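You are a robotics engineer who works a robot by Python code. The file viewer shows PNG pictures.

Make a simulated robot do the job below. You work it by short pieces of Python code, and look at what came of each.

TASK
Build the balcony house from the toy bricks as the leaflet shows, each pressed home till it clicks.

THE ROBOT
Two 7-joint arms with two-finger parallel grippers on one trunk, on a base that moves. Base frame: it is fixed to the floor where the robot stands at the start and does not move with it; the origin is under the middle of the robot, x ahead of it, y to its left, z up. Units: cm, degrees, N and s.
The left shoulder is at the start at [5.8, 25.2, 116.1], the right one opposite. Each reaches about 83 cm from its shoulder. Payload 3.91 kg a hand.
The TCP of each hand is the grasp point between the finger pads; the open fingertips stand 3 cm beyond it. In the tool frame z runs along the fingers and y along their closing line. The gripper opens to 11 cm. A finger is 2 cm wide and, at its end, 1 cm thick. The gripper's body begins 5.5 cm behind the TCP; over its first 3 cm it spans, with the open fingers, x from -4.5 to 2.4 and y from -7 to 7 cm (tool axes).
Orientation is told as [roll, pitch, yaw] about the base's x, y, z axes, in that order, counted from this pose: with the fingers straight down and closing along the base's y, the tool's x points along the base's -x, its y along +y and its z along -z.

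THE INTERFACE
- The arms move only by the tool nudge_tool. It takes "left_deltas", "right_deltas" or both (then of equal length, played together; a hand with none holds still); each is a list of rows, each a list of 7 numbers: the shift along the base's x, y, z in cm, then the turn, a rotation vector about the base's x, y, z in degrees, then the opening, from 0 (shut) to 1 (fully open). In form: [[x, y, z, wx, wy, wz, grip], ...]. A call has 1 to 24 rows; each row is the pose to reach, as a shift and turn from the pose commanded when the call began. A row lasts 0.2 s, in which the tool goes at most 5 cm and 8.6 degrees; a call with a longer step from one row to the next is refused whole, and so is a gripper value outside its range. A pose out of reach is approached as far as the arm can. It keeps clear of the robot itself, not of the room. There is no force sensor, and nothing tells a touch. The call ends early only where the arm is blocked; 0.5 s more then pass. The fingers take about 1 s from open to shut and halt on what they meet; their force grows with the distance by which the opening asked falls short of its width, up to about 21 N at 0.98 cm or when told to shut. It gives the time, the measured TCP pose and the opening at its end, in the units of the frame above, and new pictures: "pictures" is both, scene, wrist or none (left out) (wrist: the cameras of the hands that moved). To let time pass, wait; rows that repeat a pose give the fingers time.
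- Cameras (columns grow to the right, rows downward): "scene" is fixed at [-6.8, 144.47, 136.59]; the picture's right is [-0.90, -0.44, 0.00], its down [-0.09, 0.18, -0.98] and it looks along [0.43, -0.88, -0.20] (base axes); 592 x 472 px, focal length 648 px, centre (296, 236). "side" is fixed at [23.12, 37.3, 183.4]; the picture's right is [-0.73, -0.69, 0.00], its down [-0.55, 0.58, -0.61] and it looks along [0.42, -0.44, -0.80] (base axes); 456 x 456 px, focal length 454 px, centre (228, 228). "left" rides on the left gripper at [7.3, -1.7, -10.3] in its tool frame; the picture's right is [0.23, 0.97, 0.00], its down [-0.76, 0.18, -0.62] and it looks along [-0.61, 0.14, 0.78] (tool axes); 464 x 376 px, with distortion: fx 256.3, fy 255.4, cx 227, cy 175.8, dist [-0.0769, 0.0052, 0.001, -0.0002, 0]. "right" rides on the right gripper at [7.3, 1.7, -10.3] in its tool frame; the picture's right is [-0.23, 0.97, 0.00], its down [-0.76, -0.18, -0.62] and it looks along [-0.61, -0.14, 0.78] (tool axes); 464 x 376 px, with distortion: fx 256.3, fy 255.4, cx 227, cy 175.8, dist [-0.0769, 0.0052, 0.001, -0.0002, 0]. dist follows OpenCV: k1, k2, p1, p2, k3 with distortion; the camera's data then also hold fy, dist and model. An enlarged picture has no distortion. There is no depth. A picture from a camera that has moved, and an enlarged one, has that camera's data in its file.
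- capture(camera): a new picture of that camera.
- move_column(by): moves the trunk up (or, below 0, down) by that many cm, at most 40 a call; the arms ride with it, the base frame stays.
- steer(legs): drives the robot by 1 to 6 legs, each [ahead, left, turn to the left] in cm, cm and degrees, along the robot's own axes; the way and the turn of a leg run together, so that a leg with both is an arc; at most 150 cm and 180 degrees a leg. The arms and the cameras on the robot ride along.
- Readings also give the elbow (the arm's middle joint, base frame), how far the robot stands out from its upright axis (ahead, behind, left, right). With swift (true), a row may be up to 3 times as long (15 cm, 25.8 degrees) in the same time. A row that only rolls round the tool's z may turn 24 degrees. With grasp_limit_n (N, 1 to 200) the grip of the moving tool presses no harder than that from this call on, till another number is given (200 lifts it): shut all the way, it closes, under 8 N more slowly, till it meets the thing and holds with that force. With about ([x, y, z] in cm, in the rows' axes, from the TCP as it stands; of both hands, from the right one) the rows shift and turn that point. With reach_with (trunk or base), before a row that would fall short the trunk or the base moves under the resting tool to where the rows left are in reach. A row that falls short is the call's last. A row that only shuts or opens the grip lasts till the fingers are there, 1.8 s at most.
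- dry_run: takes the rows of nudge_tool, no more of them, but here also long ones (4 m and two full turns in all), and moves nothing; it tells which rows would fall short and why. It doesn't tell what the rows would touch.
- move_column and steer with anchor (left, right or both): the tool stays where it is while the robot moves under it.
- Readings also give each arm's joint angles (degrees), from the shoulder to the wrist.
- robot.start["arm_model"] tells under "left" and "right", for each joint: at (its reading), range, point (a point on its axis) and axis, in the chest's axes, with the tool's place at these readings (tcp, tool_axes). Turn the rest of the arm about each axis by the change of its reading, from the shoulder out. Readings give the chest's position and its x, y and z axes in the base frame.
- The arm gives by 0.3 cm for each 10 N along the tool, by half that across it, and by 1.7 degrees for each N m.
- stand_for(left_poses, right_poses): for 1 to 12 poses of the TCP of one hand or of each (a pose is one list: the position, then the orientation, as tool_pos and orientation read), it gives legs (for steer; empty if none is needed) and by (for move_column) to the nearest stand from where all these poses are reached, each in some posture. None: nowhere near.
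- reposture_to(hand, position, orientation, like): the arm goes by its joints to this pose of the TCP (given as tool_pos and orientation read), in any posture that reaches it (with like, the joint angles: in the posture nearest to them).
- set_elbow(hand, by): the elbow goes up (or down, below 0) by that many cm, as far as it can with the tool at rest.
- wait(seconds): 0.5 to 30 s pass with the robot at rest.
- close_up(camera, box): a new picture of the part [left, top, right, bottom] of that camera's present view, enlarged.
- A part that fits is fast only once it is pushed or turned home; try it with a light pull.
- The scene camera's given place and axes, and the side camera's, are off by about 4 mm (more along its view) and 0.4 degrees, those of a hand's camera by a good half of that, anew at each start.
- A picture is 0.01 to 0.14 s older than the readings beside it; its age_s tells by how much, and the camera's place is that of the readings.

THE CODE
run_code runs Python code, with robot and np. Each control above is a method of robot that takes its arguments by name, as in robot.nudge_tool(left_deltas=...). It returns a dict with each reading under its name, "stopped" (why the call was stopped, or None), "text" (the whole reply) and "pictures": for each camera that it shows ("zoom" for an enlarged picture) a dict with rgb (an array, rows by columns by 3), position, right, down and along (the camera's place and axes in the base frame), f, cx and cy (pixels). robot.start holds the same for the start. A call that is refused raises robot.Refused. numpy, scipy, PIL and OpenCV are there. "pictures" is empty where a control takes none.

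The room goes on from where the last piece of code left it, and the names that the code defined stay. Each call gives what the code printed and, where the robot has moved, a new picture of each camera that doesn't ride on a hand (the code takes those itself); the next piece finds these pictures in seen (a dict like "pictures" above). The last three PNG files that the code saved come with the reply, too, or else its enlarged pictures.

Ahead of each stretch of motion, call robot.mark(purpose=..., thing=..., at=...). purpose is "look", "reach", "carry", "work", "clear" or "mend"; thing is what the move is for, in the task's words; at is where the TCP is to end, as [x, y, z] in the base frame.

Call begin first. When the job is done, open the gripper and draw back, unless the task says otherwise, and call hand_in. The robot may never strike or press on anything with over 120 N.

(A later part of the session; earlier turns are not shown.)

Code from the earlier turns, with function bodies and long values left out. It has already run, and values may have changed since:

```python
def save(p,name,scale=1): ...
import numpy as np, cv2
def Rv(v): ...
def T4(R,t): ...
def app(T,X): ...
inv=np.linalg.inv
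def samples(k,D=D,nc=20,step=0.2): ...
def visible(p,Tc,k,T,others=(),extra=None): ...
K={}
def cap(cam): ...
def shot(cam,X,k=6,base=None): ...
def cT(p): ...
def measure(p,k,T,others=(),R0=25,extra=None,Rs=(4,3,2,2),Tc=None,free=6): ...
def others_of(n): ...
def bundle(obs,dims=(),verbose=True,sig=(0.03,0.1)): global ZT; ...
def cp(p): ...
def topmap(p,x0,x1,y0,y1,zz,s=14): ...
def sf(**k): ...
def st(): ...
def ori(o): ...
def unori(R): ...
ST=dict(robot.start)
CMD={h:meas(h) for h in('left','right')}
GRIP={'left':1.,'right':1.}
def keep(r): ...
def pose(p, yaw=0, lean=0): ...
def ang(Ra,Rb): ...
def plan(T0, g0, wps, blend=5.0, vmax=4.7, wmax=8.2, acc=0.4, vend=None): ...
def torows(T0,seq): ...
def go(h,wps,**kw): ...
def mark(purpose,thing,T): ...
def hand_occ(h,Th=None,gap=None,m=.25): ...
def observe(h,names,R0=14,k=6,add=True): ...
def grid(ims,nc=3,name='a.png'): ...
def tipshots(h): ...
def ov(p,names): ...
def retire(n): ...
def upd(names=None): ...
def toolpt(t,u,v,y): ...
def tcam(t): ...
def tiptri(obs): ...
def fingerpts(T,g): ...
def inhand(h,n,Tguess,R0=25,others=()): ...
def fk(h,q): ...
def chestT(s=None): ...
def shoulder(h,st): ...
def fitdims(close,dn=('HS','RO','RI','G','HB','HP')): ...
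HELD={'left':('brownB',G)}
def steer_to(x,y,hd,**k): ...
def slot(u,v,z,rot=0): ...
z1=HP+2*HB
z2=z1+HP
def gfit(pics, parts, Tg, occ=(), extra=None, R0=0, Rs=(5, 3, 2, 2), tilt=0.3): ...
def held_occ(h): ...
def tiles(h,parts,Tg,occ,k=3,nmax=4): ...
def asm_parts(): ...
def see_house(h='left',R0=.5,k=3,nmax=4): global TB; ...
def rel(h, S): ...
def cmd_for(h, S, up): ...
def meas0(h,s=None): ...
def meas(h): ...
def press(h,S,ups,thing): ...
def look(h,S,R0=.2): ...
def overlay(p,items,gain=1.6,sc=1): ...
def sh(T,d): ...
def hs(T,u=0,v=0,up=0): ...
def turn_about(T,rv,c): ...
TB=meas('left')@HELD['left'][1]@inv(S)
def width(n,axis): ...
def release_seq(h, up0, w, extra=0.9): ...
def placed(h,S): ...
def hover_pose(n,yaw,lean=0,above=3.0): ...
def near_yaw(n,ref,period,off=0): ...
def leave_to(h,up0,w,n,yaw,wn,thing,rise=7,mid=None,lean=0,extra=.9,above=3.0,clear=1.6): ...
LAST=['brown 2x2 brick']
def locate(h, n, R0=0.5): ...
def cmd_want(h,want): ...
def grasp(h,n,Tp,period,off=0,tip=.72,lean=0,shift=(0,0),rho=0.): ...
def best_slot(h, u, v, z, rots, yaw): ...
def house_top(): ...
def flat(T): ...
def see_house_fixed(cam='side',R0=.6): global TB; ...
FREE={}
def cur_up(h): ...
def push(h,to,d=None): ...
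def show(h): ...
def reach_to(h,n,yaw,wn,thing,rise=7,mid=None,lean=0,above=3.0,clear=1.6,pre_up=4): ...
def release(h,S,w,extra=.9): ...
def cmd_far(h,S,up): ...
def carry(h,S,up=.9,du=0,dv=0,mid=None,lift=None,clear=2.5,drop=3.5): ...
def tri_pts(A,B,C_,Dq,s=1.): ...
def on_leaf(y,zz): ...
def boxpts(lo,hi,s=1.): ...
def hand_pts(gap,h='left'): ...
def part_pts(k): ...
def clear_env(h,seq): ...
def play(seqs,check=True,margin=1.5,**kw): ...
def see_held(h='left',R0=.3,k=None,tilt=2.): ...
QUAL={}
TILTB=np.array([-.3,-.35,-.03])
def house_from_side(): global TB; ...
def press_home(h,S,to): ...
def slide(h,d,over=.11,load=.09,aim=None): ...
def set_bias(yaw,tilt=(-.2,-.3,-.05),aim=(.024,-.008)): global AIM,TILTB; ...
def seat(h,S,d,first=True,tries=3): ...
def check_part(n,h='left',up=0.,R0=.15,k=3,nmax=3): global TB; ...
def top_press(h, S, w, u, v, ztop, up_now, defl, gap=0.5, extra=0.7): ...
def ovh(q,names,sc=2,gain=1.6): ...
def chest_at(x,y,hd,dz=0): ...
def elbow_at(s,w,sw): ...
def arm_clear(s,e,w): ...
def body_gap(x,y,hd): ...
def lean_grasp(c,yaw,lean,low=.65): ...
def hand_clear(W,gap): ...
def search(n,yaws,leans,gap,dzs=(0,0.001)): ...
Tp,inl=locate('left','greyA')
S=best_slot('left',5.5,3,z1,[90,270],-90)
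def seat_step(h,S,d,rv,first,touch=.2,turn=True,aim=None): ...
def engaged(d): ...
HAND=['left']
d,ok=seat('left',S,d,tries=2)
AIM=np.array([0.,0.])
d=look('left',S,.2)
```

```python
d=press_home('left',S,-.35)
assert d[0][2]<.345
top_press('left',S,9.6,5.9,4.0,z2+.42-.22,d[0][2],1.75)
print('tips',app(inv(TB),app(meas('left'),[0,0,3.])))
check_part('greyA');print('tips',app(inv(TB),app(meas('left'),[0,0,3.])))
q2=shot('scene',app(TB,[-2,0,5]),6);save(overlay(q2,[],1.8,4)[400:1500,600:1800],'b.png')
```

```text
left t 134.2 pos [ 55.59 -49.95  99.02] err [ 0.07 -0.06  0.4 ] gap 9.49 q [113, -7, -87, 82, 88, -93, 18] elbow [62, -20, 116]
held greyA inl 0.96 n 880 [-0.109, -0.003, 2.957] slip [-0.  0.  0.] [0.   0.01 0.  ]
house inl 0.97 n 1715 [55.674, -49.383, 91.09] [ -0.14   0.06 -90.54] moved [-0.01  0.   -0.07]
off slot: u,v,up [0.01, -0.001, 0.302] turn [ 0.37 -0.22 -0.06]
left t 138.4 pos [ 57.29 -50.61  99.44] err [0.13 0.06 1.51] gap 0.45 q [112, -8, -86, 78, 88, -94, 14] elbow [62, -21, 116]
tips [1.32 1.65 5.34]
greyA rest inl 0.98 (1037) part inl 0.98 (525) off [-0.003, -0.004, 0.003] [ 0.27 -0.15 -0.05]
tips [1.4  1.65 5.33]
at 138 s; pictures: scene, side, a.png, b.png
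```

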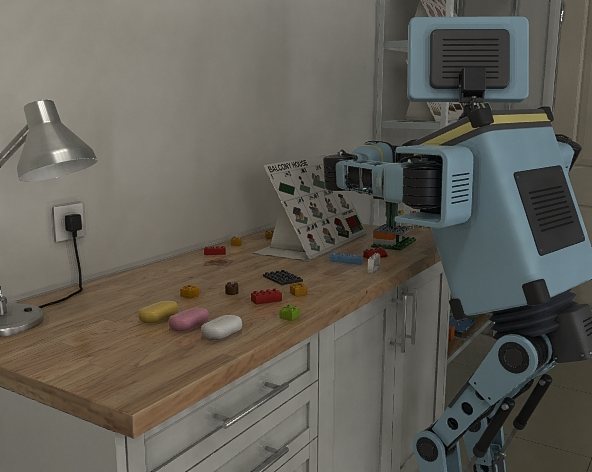

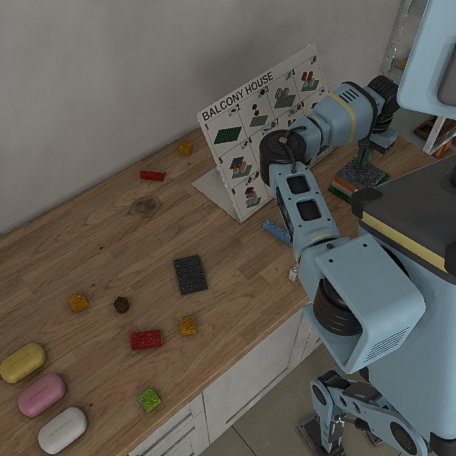

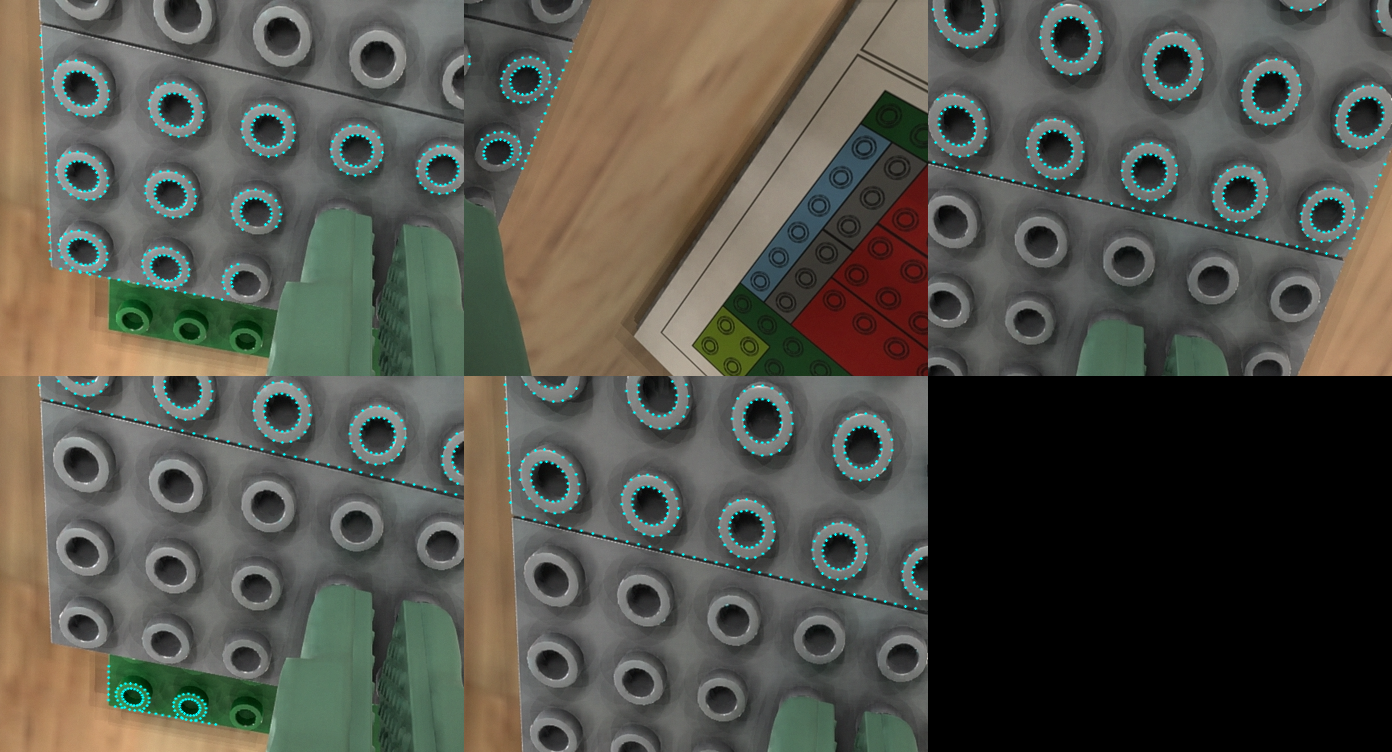

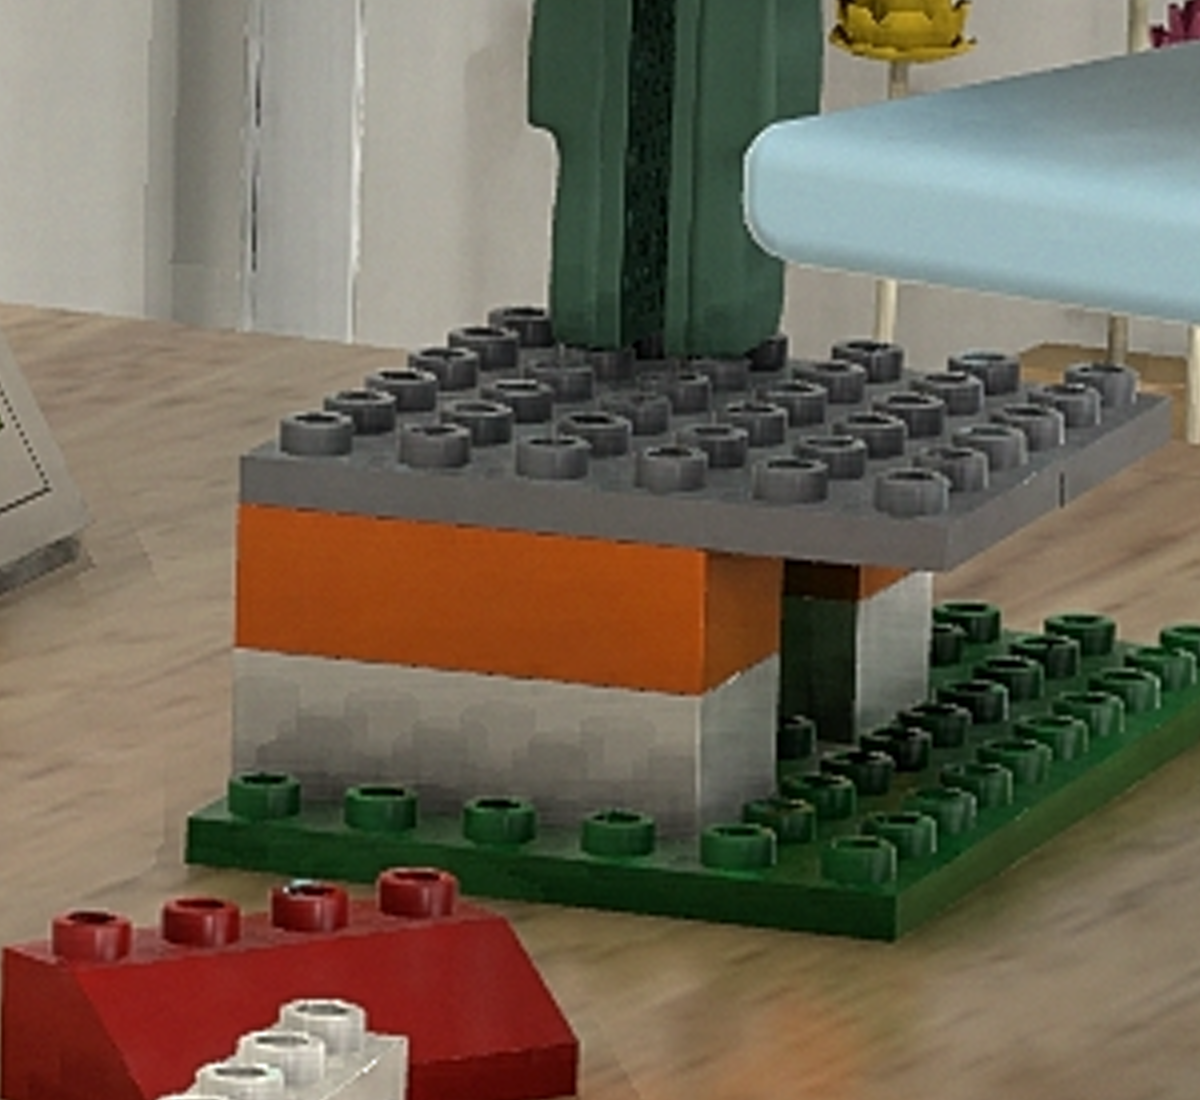

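```python
def reach_to(h,n,yaw,wn,thing,rise=7,mid=None,lean=0,above=3.0,clear=1.6,pre_up=4,unload=0):
    T=sh(CMD[h],[0,0,unload]);g=GRIP[h];Th=hover_pose(n,yaw,lean,above);g2=min(1,(wn+clear)/11)
    up=sh(T,[0,0,rise]);pre=Th.copy();pre[2,3]=max(Th[2,3]+pre_up,min(up[2,3],Th[2,3]+9))
    mark('reach',thing,sh(Th,[0,0,-above-1.2]));LAST[0]=thing
    go(h,[(sh(T,[0,0,min(3.2,rise*.6)]),g),(up,g)]+[(m,g2) for m in (mid or [])]+[(pre,g2),(Th,g2)],blend=4,vend=.3)
reach_to('left','blue',near_yaw('blue',-170,180,0),1.6,'blue 1x6 brick',rise=4,unload=1.6)
Tp,inl=locate('left','blue')
```

```text
clearance leaflet, wall [ 7.85 35.15]
left t 142.2 pos [ 60.49 -20.68  98.99] err [ 0.1   0.11 -0.11] gap 3.21 q [106, 46, -79, 131, 89, -98, -75] elbow [65, 10, 114]
blue inl 0.97 n 430 [60.372, -20.581, 91.134] -178.95 moved [0.01 0.15 0.08] -0.23
at 142 s; pictures: scene, side, a.png
```

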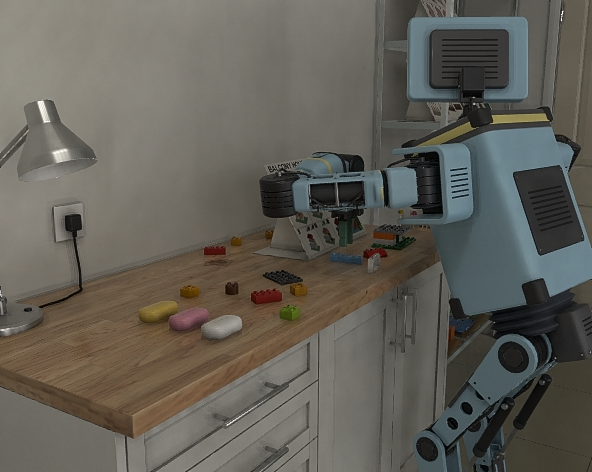

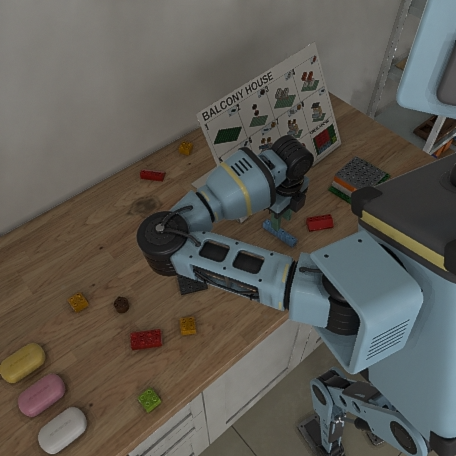

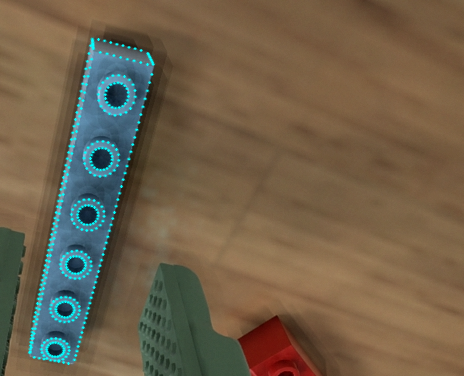

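```python
house_from_side()
ims=grasp('left','blue',Tp,180,off=0,tip=.6)
set_bias(-90,tilt=(-.1,-.1,-.03),aim=(.012,-.003))
S=best_slot('left',4,.5,z2,[0,180],-90)
carry('left',S,up=1.05)
d=look('left',S,.4)
```

```text
side house inl 0.74 [ 55.59 -49.49  91.05] -90.55 vs [ 55.66 -49.3   91.11] -90.62
clearance leaflet, wall [ 5.88 35.19]
left t 143.9 pos [ 60.53 -20.46  94.75] err [ 0.17  0.29 -0.28] gap 1.47 q [103, 46, -83, 131, 83, -94, -75] elbow [65, 10, 112]
held blue inl 0.83 n 235 [-0.088, -0.005, 3.504] slip [-0.01  0.03  0.07] [0.17 0.05 0.06]
clearance leaflet, wall [ 4.8  35.23]
left t 147.8 pos [ 51.68 -47.52 100.54] err [-0.06  0.   -0.15] gap 1.46 q [114, -5, -86, 92, 91, -94, 27] elbow [63, -19, 117]
held blue inl 0.88 n 235 [-0.082, -0.011, 3.519] slip [ 0.01 -0.01  0.02] [0.23 0.15 0.02]
house inl 0.93 n 1601 [55.588, -49.444, 91.185] [ -0.06   0.03 -90.53] moved [-0.06 -0.02  0.08]
off slot: u,v,up [-0.04, 0.06, 0.803] turn [-0.35 -0.14 -0.24]
at 148 s; pictures: scene, side, a.png
```

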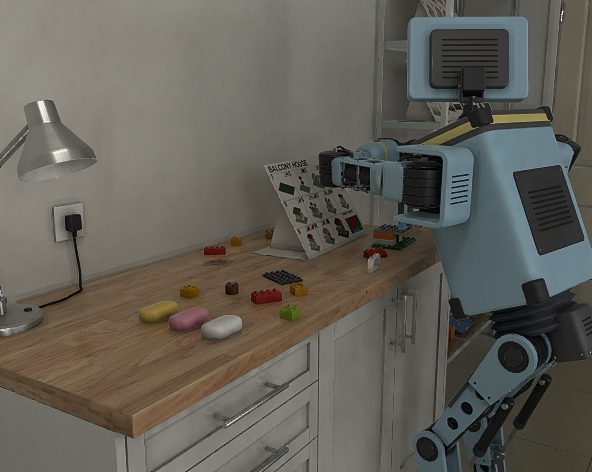

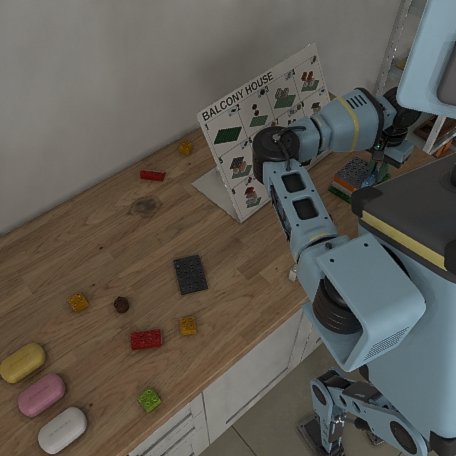

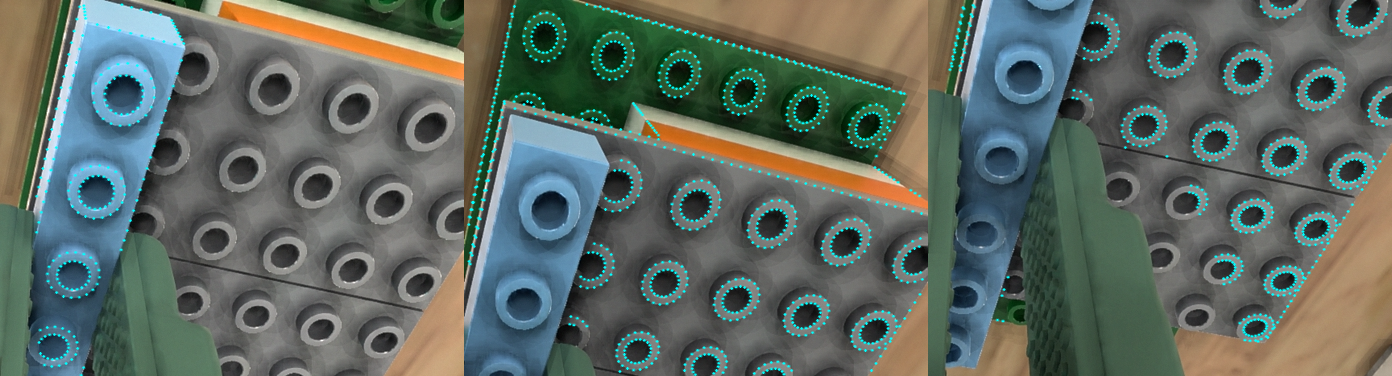

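```python
_slide=slide
def slide(h,d,over=.1,load=.14,aim=None): return _slide(h,d,over,load,aim)
d,ok=seat('left',S,d,tries=3);print(ok)
```

```text
left t 148.8 pos [ 51.77 -47.71 100.16] err [0.07 0.08 0.01] gap 1.46 q [114, -5, -86, 92, 91, -94, 26] elbow [63, -19, 117]
held blue inl 0.86 n 235 [-0.081, -0.012, 3.516] slip [ 0. -0. -0.] [ 0.01 -0.01  0.01]
house inl 0.92 n 2379 [55.602, -49.299, 91.138] [ -0.     0.09 -90.6 ] moved [ 0.01  0.14 -0.05]
off slot: u,v,up [0.058, 0.122, 0.413] turn [-0.36 -0.18 -0.28]
left t 150.3 pos [ 51.5  -47.51 100.27] err [ 0.07  0.09 -0.02] gap 1.46 q [114, -5, -86, 93, 91, -94, 27] elbow [63, -19, 117]
held blue inl 0.79 n 234 [-0.068, -0.039, 3.504] slip [ 0.01 -0.03 -0.01] [ 0.65  0.14 -0.01]
house inl 0.93 n 2362 [55.565, -49.301, 91.091] [ -0.11   0.12 -90.27] moved [-0.04 -0.   -0.05]
off slot: u,v,up [-0.064, -0.091, 0.405] turn [-1.   -0.1  -0.57]
left t 151.4 pos [ 51.62 -47.75 100.17] err [ 0.07 -0.09 -0.12] gap 1.46 q [114, -5, -86, 92, 90, -94, 27] elbow [63, -19, 117]
held blue inl 0.77 n 231 [-0.011, -0.083, 3.455] slip [ 0.06 -0.04 -0.05] [ 0.91  0.66 -0.08]
house inl 0.92 n 2378 [55.592, -49.478, 91.062] [ -0.1    0.11 -90.22] moved [ 0.03 -0.18 -0.03]
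off slot: u,v,up [-0.062, -0.084, 0.418] turn [-1.87  0.55 -0.06]
False
at 151 s; pictures: scene, side, a.png
```

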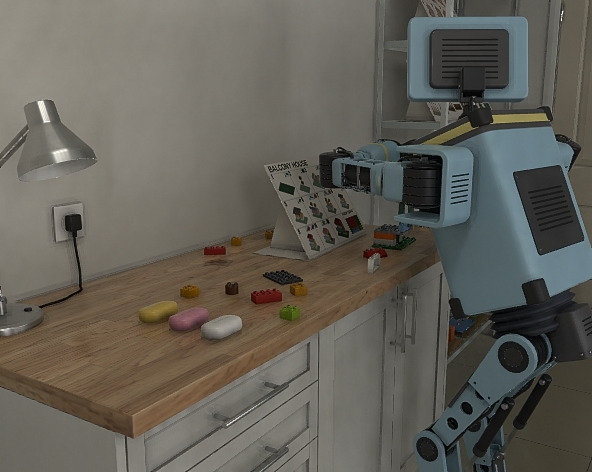

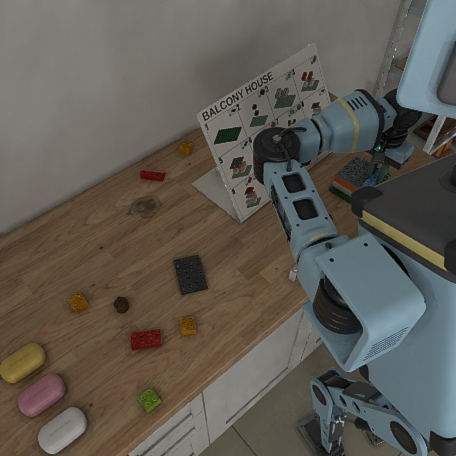

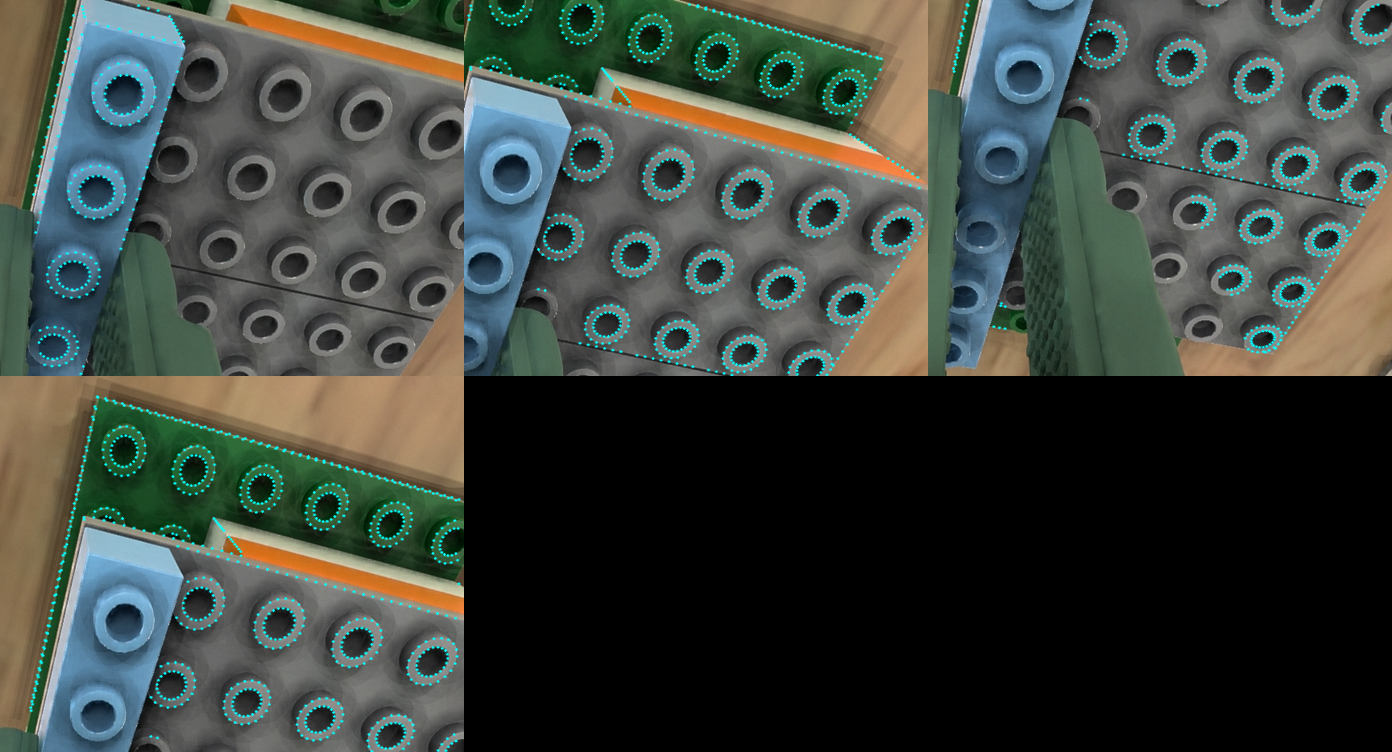

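```python
_visible=visible;SKIP=set()
def visible(p,Tc,k,T,others=(),extra=None):
    idx,U,N=_visible(p,Tc,k,T,others,extra)
    if SKIP and len(idx):
        m=~np.isin(samples(k)[2][idx],list(SKIP));idx,U,N=idx[m],U[m],N[m]
    return idx,U,N
_see_held=see_held
def see_held(h='left',R0=.3,k=None,tilt=.6,skip=(1,)):
    SKIP.update(skip)
    try: return _see_held(h,R0,k,tilt)
    finally: SKIP.clear()
n,G=HELD['left'];G=T4(Rv([-1.56,-.8,.09])@G[:3,:3],[-.081,-.012,3.516]);HELD['left']=(n,G)
for i in range(2): ims=see_held(R0=0)
d=rel('left',S)
q=shot('left',app(TB@S,[-3.5,0,1]),5);save(overlay(q,[],1.5,2.5),'a.png')
q2=shot('scene',app(TB,[-2,-2,5]),6);save(overlay(q2,[],1.8,4)[400:1500,600:1800],'b.png')
```

```text
held blue inl 0.85 n 210 [-0.134, 0.048, 3.56] slip [-0.05  0.06  0.04] [-1.36 -0.62  0.08]
held blue inl 0.86 n 210 [-0.14, 0.053, 3.564] slip [-0.01  0.01  0.  ] [-0.11 -0.07  0.01]
off slot: u,v,up [0.068, 0.052, 0.309] turn [ 1.17 -0.93 -0.24]
at 151 s; pictures: a.png, b.png
```

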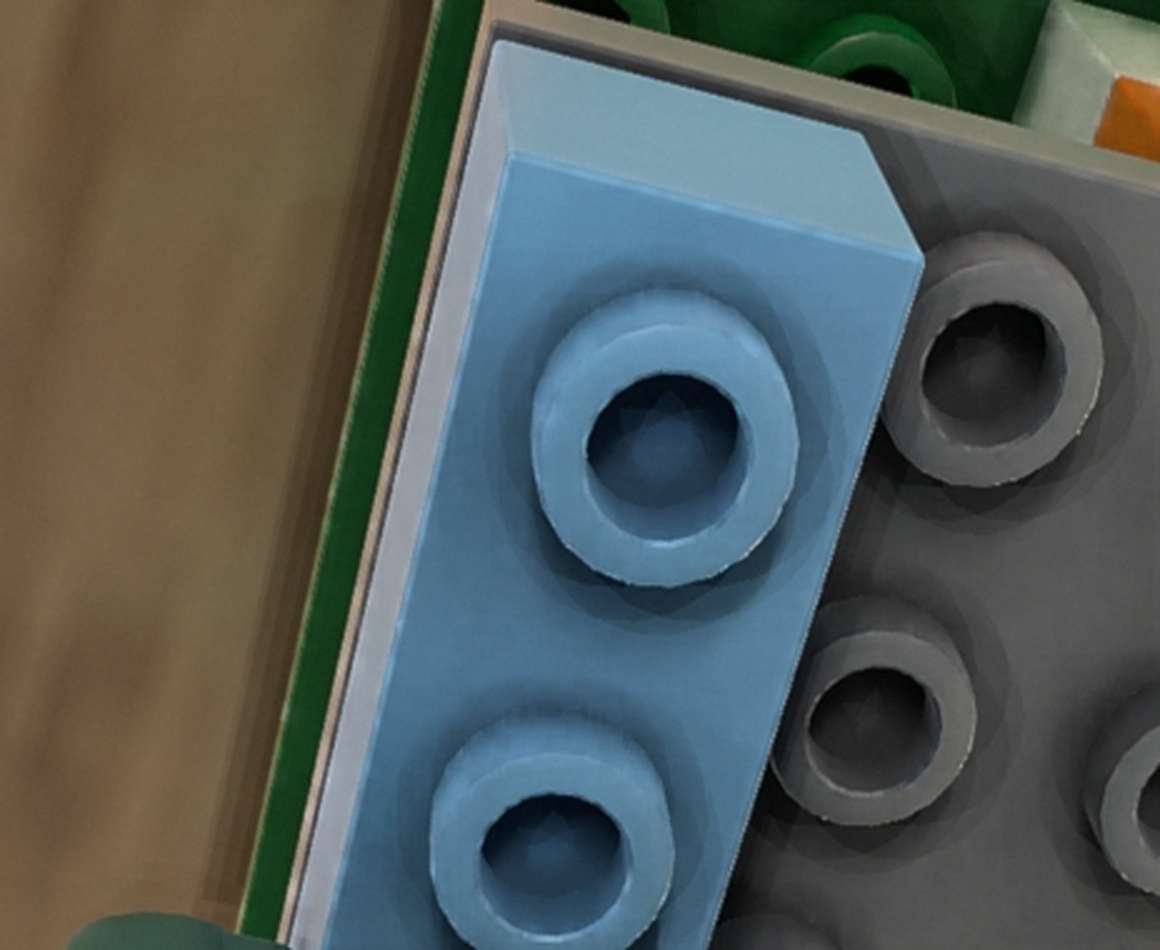

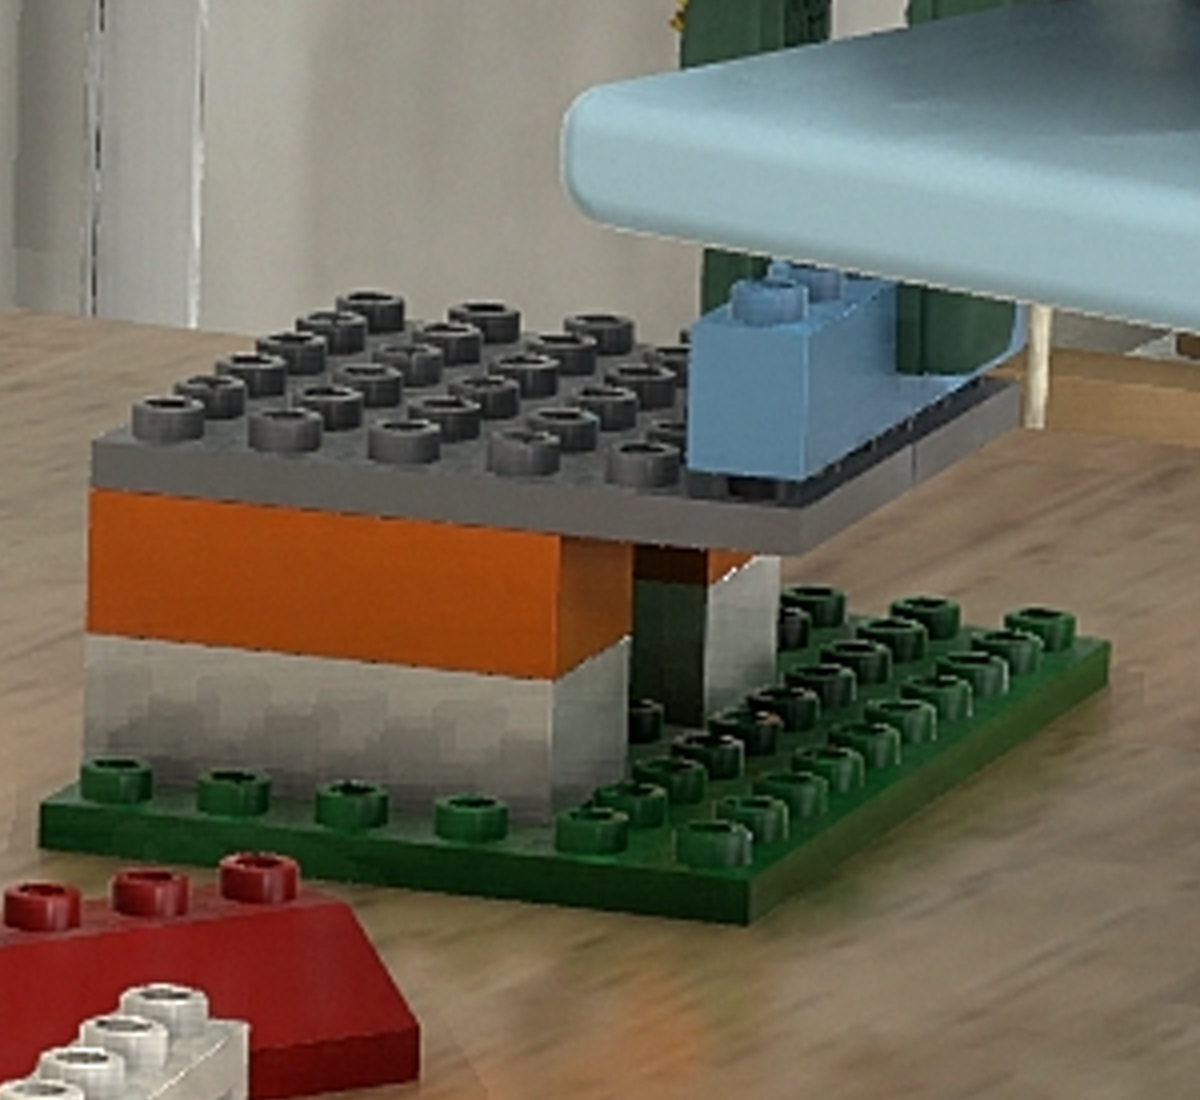

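```python
def see_held(h='left',R0=.3,k=None,tilt=2.): return _see_held(h,R0,k,tilt)
HELD['left']=(n,G);d=rel('left',S)
assert engaged(d)
push('left',-1.15)
ims=see_house(R0=.15);d=rel('left',S)
q=shot('left',app(TB@S,[-3.5,0,1]),5);save(overlay(q,[(visible(q,cT(q),K['blue'],TB@S)[1],(0,255,255))],1.5,2.5),'a.png')
q2=shot('scene',app(TB,[-2,-2,5]),6);save(overlay(q2,[],1.8,4)[400:1500,600:1800],'b.png')
```

```text
off slot: u,v,up [0.009, -0.013, 0.357] turn [-0.31 -0.25 -0.15]
left t 152.5 pos [ 51.51 -47.75  99.74] err [ 0.03 -0.03  1.03] gap 1.46 q [113, -5, -86, 92, 90, -94, 27] elbow [63, -19, 117]
house inl 0.92 n 2301 [55.578, -49.429, 91.245] [  0.06   0.05 -90.25] moved [-0.01  0.05  0.18]
off slot: u,v,up [0.016, -0.012, -0.017] turn [-0.3  -0.36 -0.1 ]
at 153 s; pictures: scene, side, a.png, b.png
```

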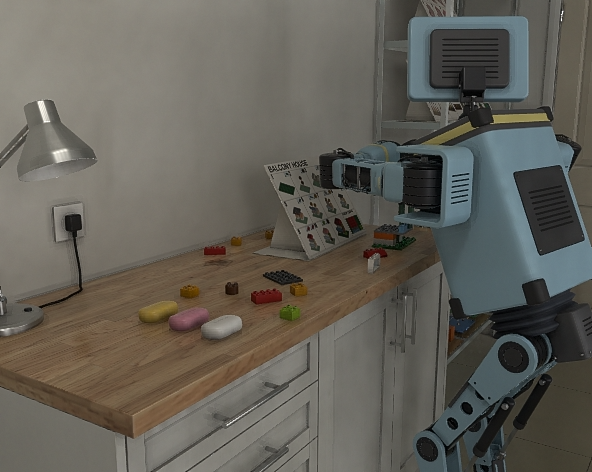

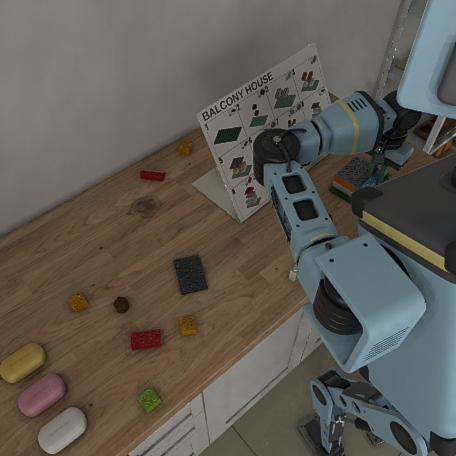

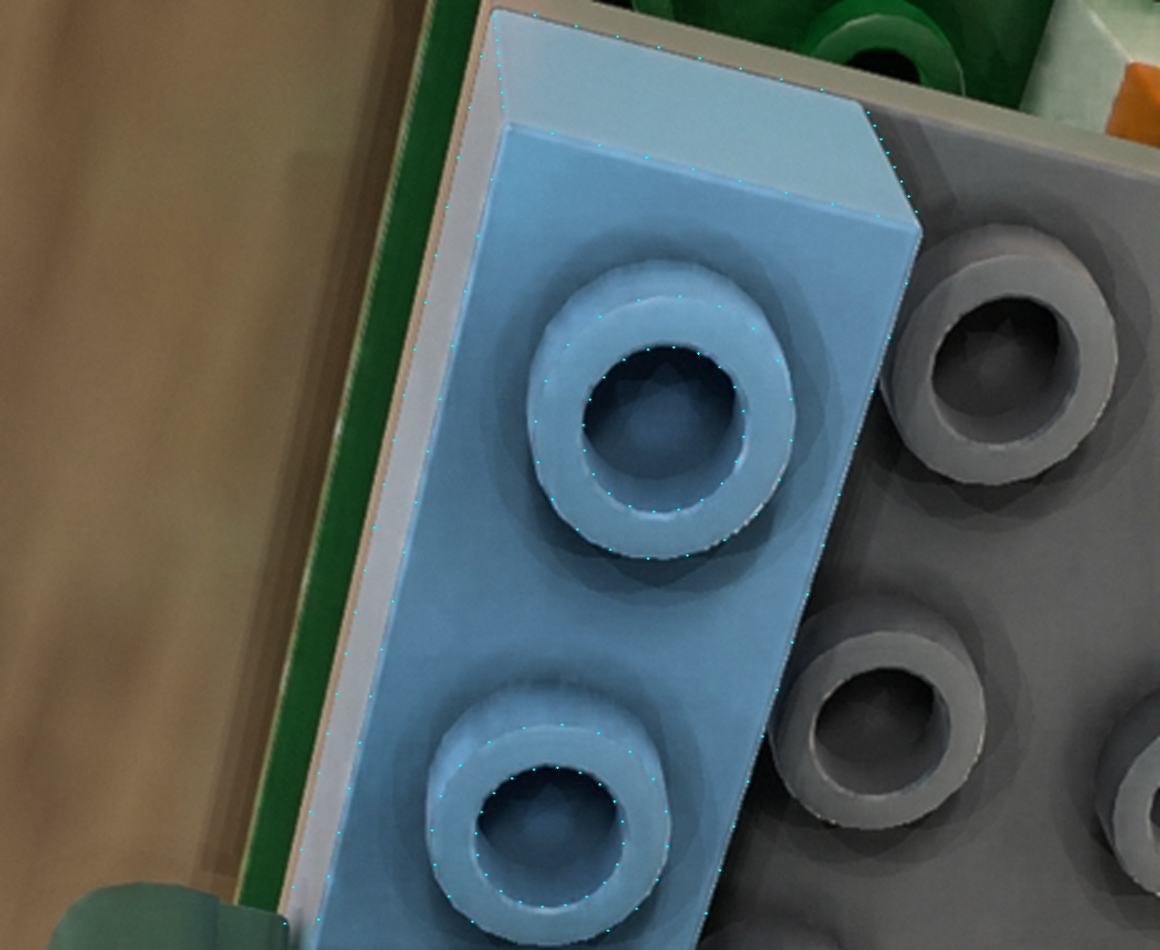

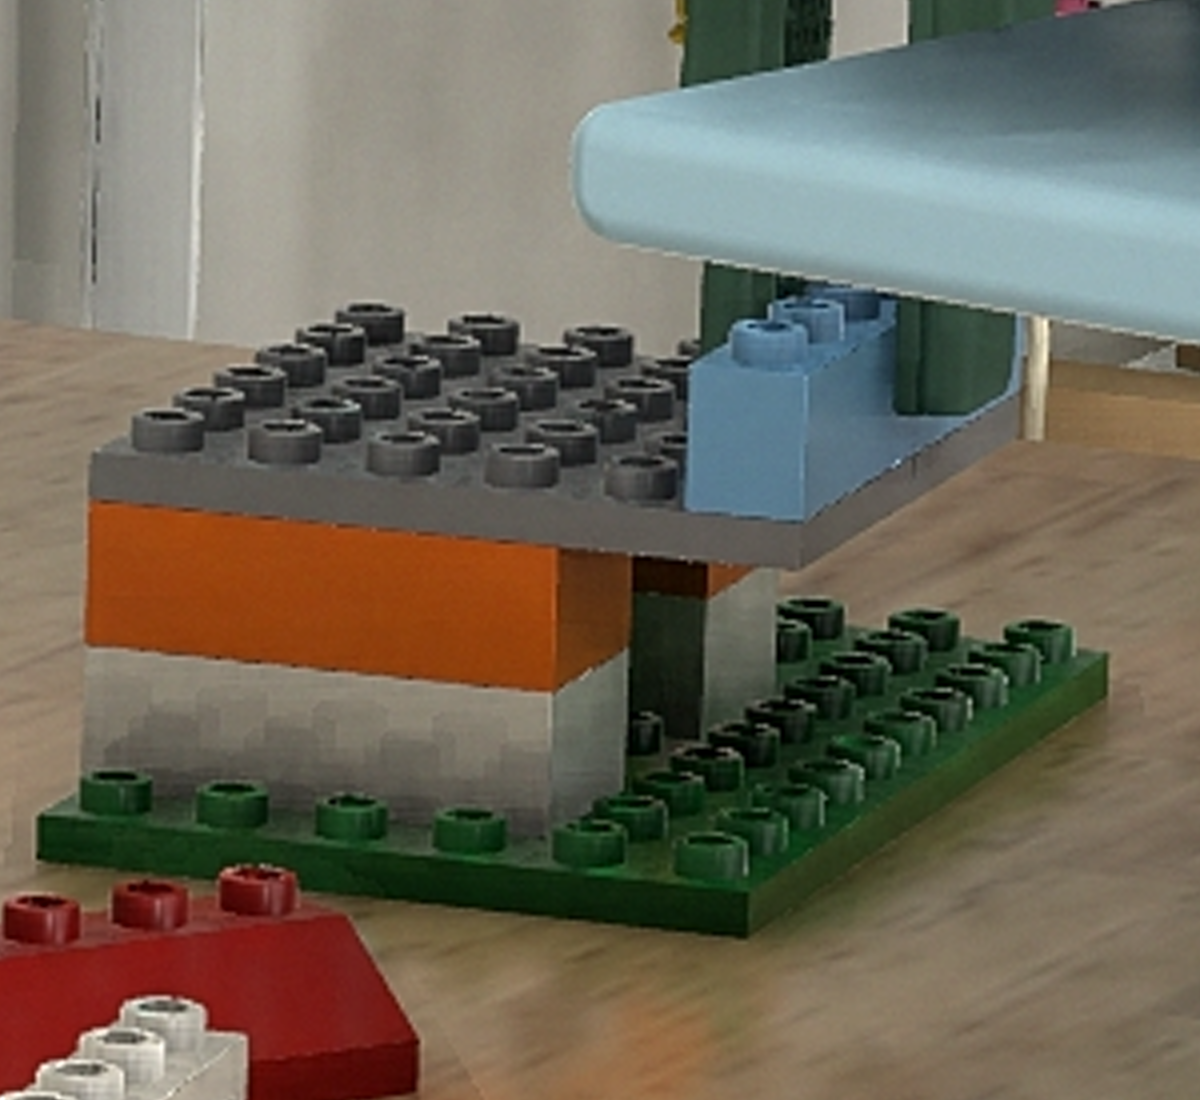

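```python
def look(h,S,R0=.2,held=True):
    i1=see_held(h,R0=R0) if held else [];i2=see_house(h,R0=R0);d=rel(h,S);grid(i1+i2);return d
def seat(h,S,d,first=True,tries=3):
    for i in range(tries):
        if first and i==0: seat_step(h,S,*d,True)
        elif abs(d[1][2]-TILTB[2])>.45 and max(K[HELD[h][0]][1:])>2 or np.linalg.norm(d[0][:2]-AIM)>.22: seat_step(h,S,*d,False)
        else: slide(h,d,aim=AIM)
        d=look(h,S,.2,held=False)
        if engaged(d): return d,True
        if np.abs(d[0][:2]).max()>.3 or d[0][2]>.55: break
    return d,False
release('left',S,1.6)
reach_to('left','yelA',near_yaw('yelA',-110,90),3.2,'yellow 2x2 brick',rise=5.5,mid=[pose([62,-14,105],-108)])
Tp,inl=locate('left','yelA')
house_from_side()
```

```text
left t 153.3 pos [ 51.53 -47.68  99.96] err [ 0.07 -0.17 -0.11] gap 2.47 q [114, -5, -86, 92, 90, -94, 27] elbow [63, -19, 117]
clearance leaflet, wall [10.05 37.26]
left t 157.3 pos [59.04 12.36 99.01] err [ 0.11 -0.1   0.06] gap 4.74 q [107, 115, -82, 137, 93, -90, -86] elbow [35, 31, 118]
yelA inl 0.94 n 280 [59.046, 12.261, 91.173] -128.9 moved [-0.   -0.05  0.12] -0.21
side house inl 0.76 [ 55.54 -49.59  91.05] -90.12 vs [ 55.58 -49.43  91.11] -90.25
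at 157 s; pictures: scene, side, a.png
```

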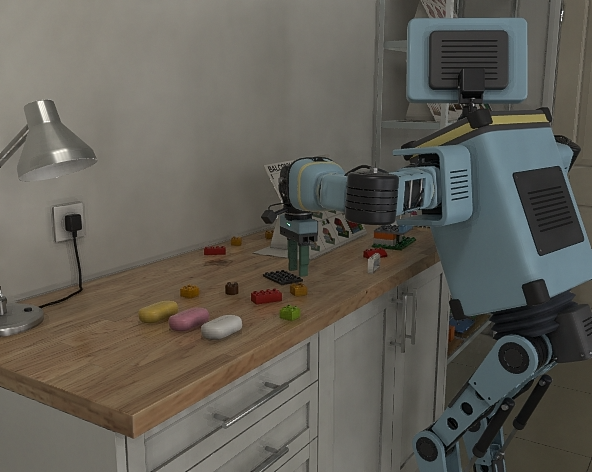

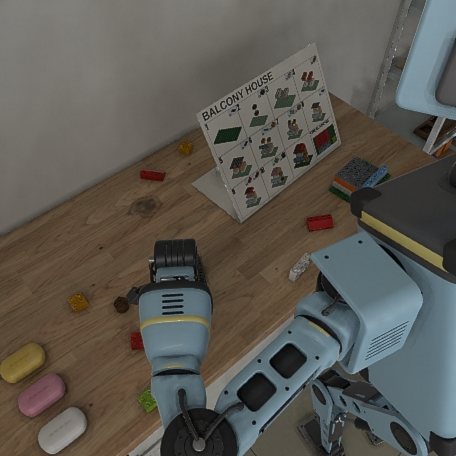

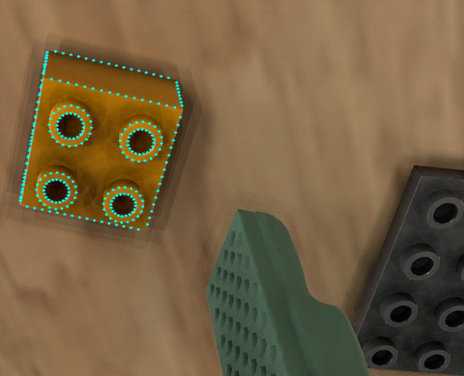

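```python
ERRS=(np.array([.06,-.04,-.12]),np.array([.2,.1,-.3]))
ims=grasp('left','yelA',Tp,90,tip=.6)
set_bias(-90,tilt=(-.3,-.3,-.05),aim=(.03,-.005))
S=best_slot('left',6,5,z2,[0,90,180,270],-90)
carry('left',S,up=.95,mid=[pose([62,-12,104.5],-108)])
d=look('left',S,.4)
assert abs(d[0][0])<.35 and abs(d[0][1])<.35 and abs(d[0][2]-.9)<.3
d,ok=seat('left',S,d)
if ok: d=press_home('left',S,-.95)
```

```text
clearance leaflet, wall [25.2  42.77]
left t 159.2 pos [59.08 12.42 94.69] err [ 0.16  0.08 -0.11] gap 3.07 q [103, 114, -89, 137, 87, -81, -86] elbow [35, 31, 119]
held yelA inl 0.92 n 226 [-0.099, 0.011, 3.463] slip [0.07 0.04 0.03] [-0.39 -0.34 -0.06]
clearance leaflet, wall [ 9.23 36.13]
left t 163.7 pos [ 58.73 -50.85 100.71] err [ 0.04 -0.06 -0.04] gap 3.07 q [114, -8, -85, 74, 89, -95, 11] elbow [62, -21, 117]
held yelA inl 0.85 n 225 [-0.092, -0.006, 3.457] slip [ 0.01 -0.02 -0.01] [0.47 0.1  0.02]
house inl 0.98 n 1347 [55.614, -49.473, 91.149] [ -0.11   0.21 -90.23] moved [0.02 0.04 0.04]
off slot: u,v,up [0.06, -0.072, 1.011] turn [-0.66 -0.33 -0.15]
left t 164.7 pos [ 58.77 -50.95 100.15] err [ 0.04 -0.02  0.1 ] gap 3.07 q [113, -8, -85, 74, 89, -95, 11] elbow [62, -20, 117]
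house inl 0.98 n 1242 [55.61, -49.449, 91.194] [ -0.13   0.13 -90.29] moved [-0.    0.02  0.04]
off slot: u,v,up [0.036, -0.009, 0.293] turn [-0.72 -0.39 -0.13]
left t 165.8 pos [ 58.76 -50.98  99.75] err [0.13 0.02 0.82] gap 3.07 q [113, -8, -85, 74, 88, -94, 11] elbow [62, -21, 117]
held yelA inl 0.91 n 208 [-0.059, -0.015, 3.423] slip [ 0.03 -0.01 -0.03] [0.07 0.3  0.09]
house inl 0.97 n 1291 [55.715, -49.403, 91.104] [ -0.22   0.18 -90.24] moved [ 0.11  0.05 -0.09]
off slot: u,v,up [0.009, -0.02, -0.012] turn [-0.3  -0.11 -0.16]
at 166 s; pictures: scene, side, a.png
```

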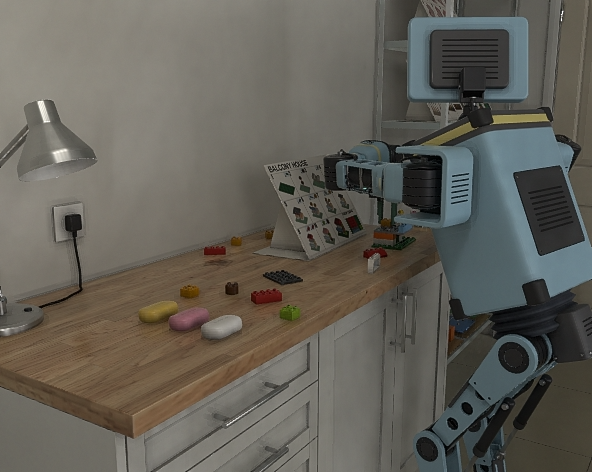

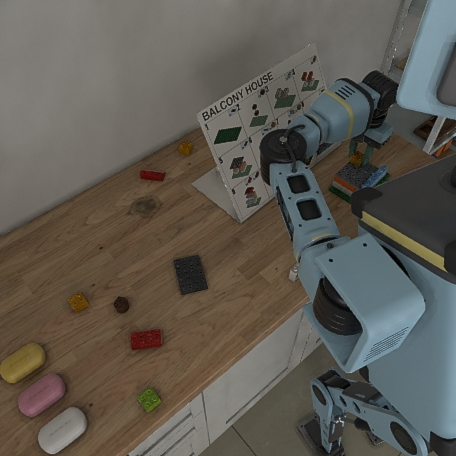

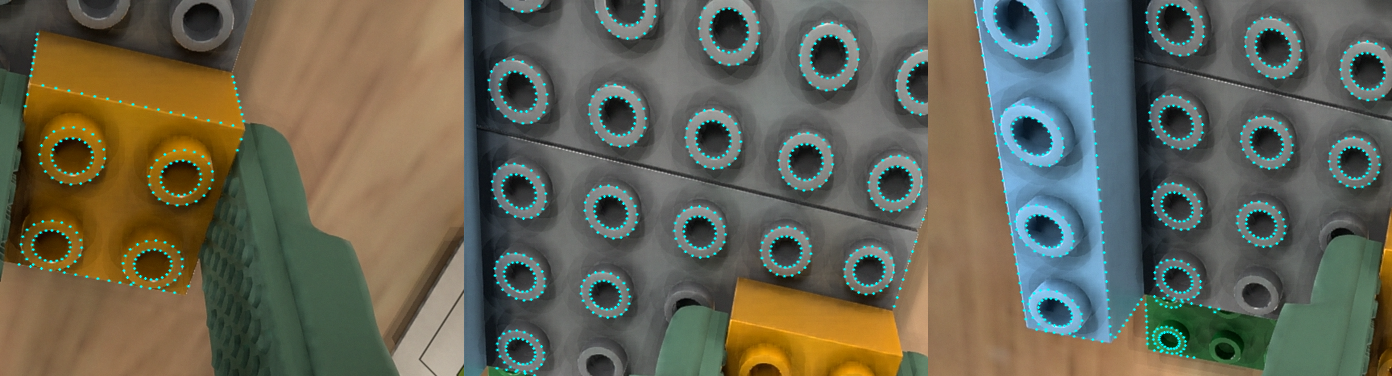

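```python
release('left',S,3.2)
reach_to('left','yelB',near_yaw('yelB',-90,90),3.2,'yellow 2x2 brick',rise=5.5,mid=[pose([63,-12,105],-93)])
Tp,inl=locate('left','yelB')
house_from_side()
```

```text
left t 166.6 pos [ 58.78 -50.94  99.71] err [ 0.03  0.02 -0.17] gap 4.05 q [113, -8, -85, 74, 88, -95, 11] elbow [62, -20, 117]
clearance leaflet, wall [ 8.67 22.34]
left t 171.4 pos [81.11 25.36 99.  ] err [-0.03  0.01  0.11] gap 4.75 q [96, 86, -68, 75, 88, -94, -88] elbow [50, 27, 116]
yelB inl 0.94 n 267 [80.959, 25.223, 91.192] -96.11 moved [-0.13 -0.02  0.14] 0.09
side house inl 0.75 [ 55.6  -49.62  91.05] -90.2 vs [ 55.71 -49.4   91.11] -90.24
at 171 s; pictures: scene, side, a.png
```

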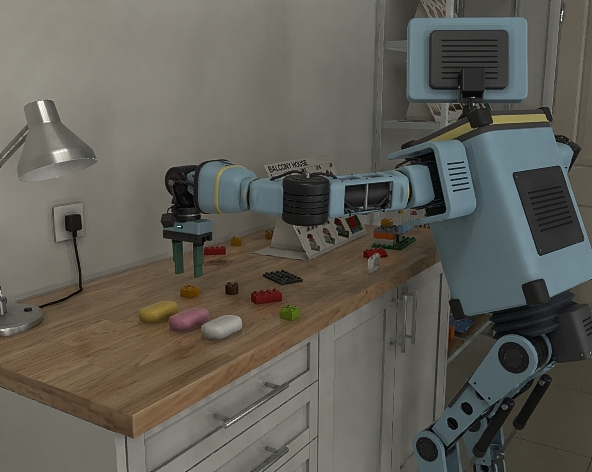

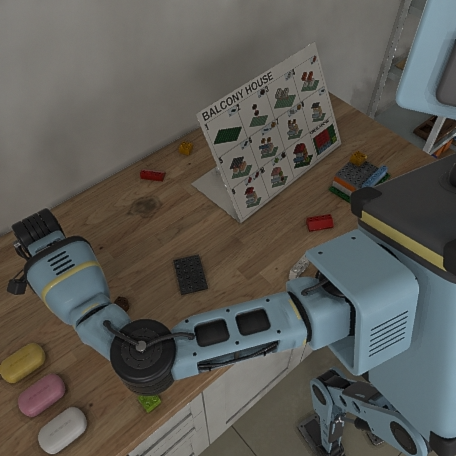

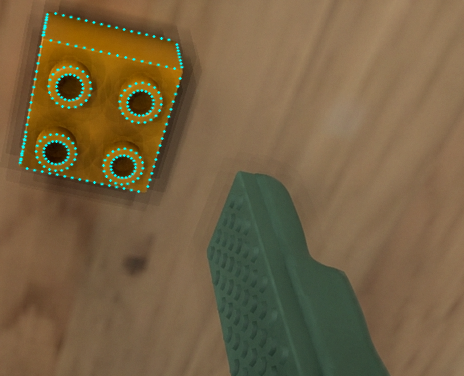

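```python
ims=grasp('left','yelB',Tp,90,tip=.6)
S=best_slot('left',2,5,z2,[0,90,180,270],-90)
carry('left',S,up=.95,mid=[pose([63,-11,104.5],-93)])
d=look('left',S,.4)
assert abs(d[0][0])<.35 and abs(d[0][1])<.35 and abs(d[0][2]-.9)<.3
d,ok=seat('left',S,d)
if ok: d=press_home('left',S,-.95)
```

```text
clearance leaflet, wall [36.47 22.4 ]
left t 173.2 pos [81.09 25.21 94.58] err [ 0.15 -0.19 -0.09] gap 3.05 q [91, 86, -71, 75, 89, -87, -88] elbow [50, 27, 116]
held yelB inl 0.90 n 231 [0.13, -0.01, 3.467] slip [-0.03  0.02  0.06] [ 0.57 -0.02  0.48]
clearance leaflet, wall [ 9.33 22.44]
left t 178.1 pos [ 58.85 -45.   100.9 ] err [ 0.05 -0.13 -0.06] gap 3.05 q [113, 3, -84, 90, 89, -97, 17] elbow [65, -15, 116]
held yelB inl 0.86 n 231 [0.12, -0.016, 3.479] slip [-0.01 -0.01  0.01] [0.28 0.21 0.12]
house inl 0.89 n 1561 [55.624, -49.447, 91.113] [ -0.05   0.17 -90.38] moved [-0.03  0.1   0.  ]
off slot: u,v,up [0.204, 0.021, 0.978] turn [-0.33 -0.24 -0.44]
left t 179.3 pos [ 58.8  -44.76 100.16] err [ 0.21 -0.04 -0.05] gap 3.05 q [112, 3, -84, 91, 88, -96, 17] elbow [65, -15, 116]
house inl 0.89 n 1958 [55.79, -49.388, 91.035] [ -0.11   0.22 -90.39] moved [ 0.17  0.06 -0.08]
off slot: u,v,up [0.023, -0.012, 0.297] turn [-0.32 -0.31  0.06]
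left t 180.2 pos [ 58.91 -44.7   99.73] err [ 0.13 -0.08  0.91] gap 3.05 q [111, 3, -84, 91, 88, -96, 17] elbow [65, -15, 116]
held yelB inl 0.87 n 230 [0.103, -0.01, 3.491] slip [-0.02  0.01  0.01] [ 0.   -0.15 -0.04]
house inl 0.89 n 1859 [55.711, -49.445, 91.173] [ -0.1    0.12 -90.4 ] moved [-0.08 -0.06  0.14]
off slot: u,v,up [0.042, -0.004, -0.046] turn [-0.19 -0.57  0.1 ]
at 180 s; pictures: scene, side, a.png
```

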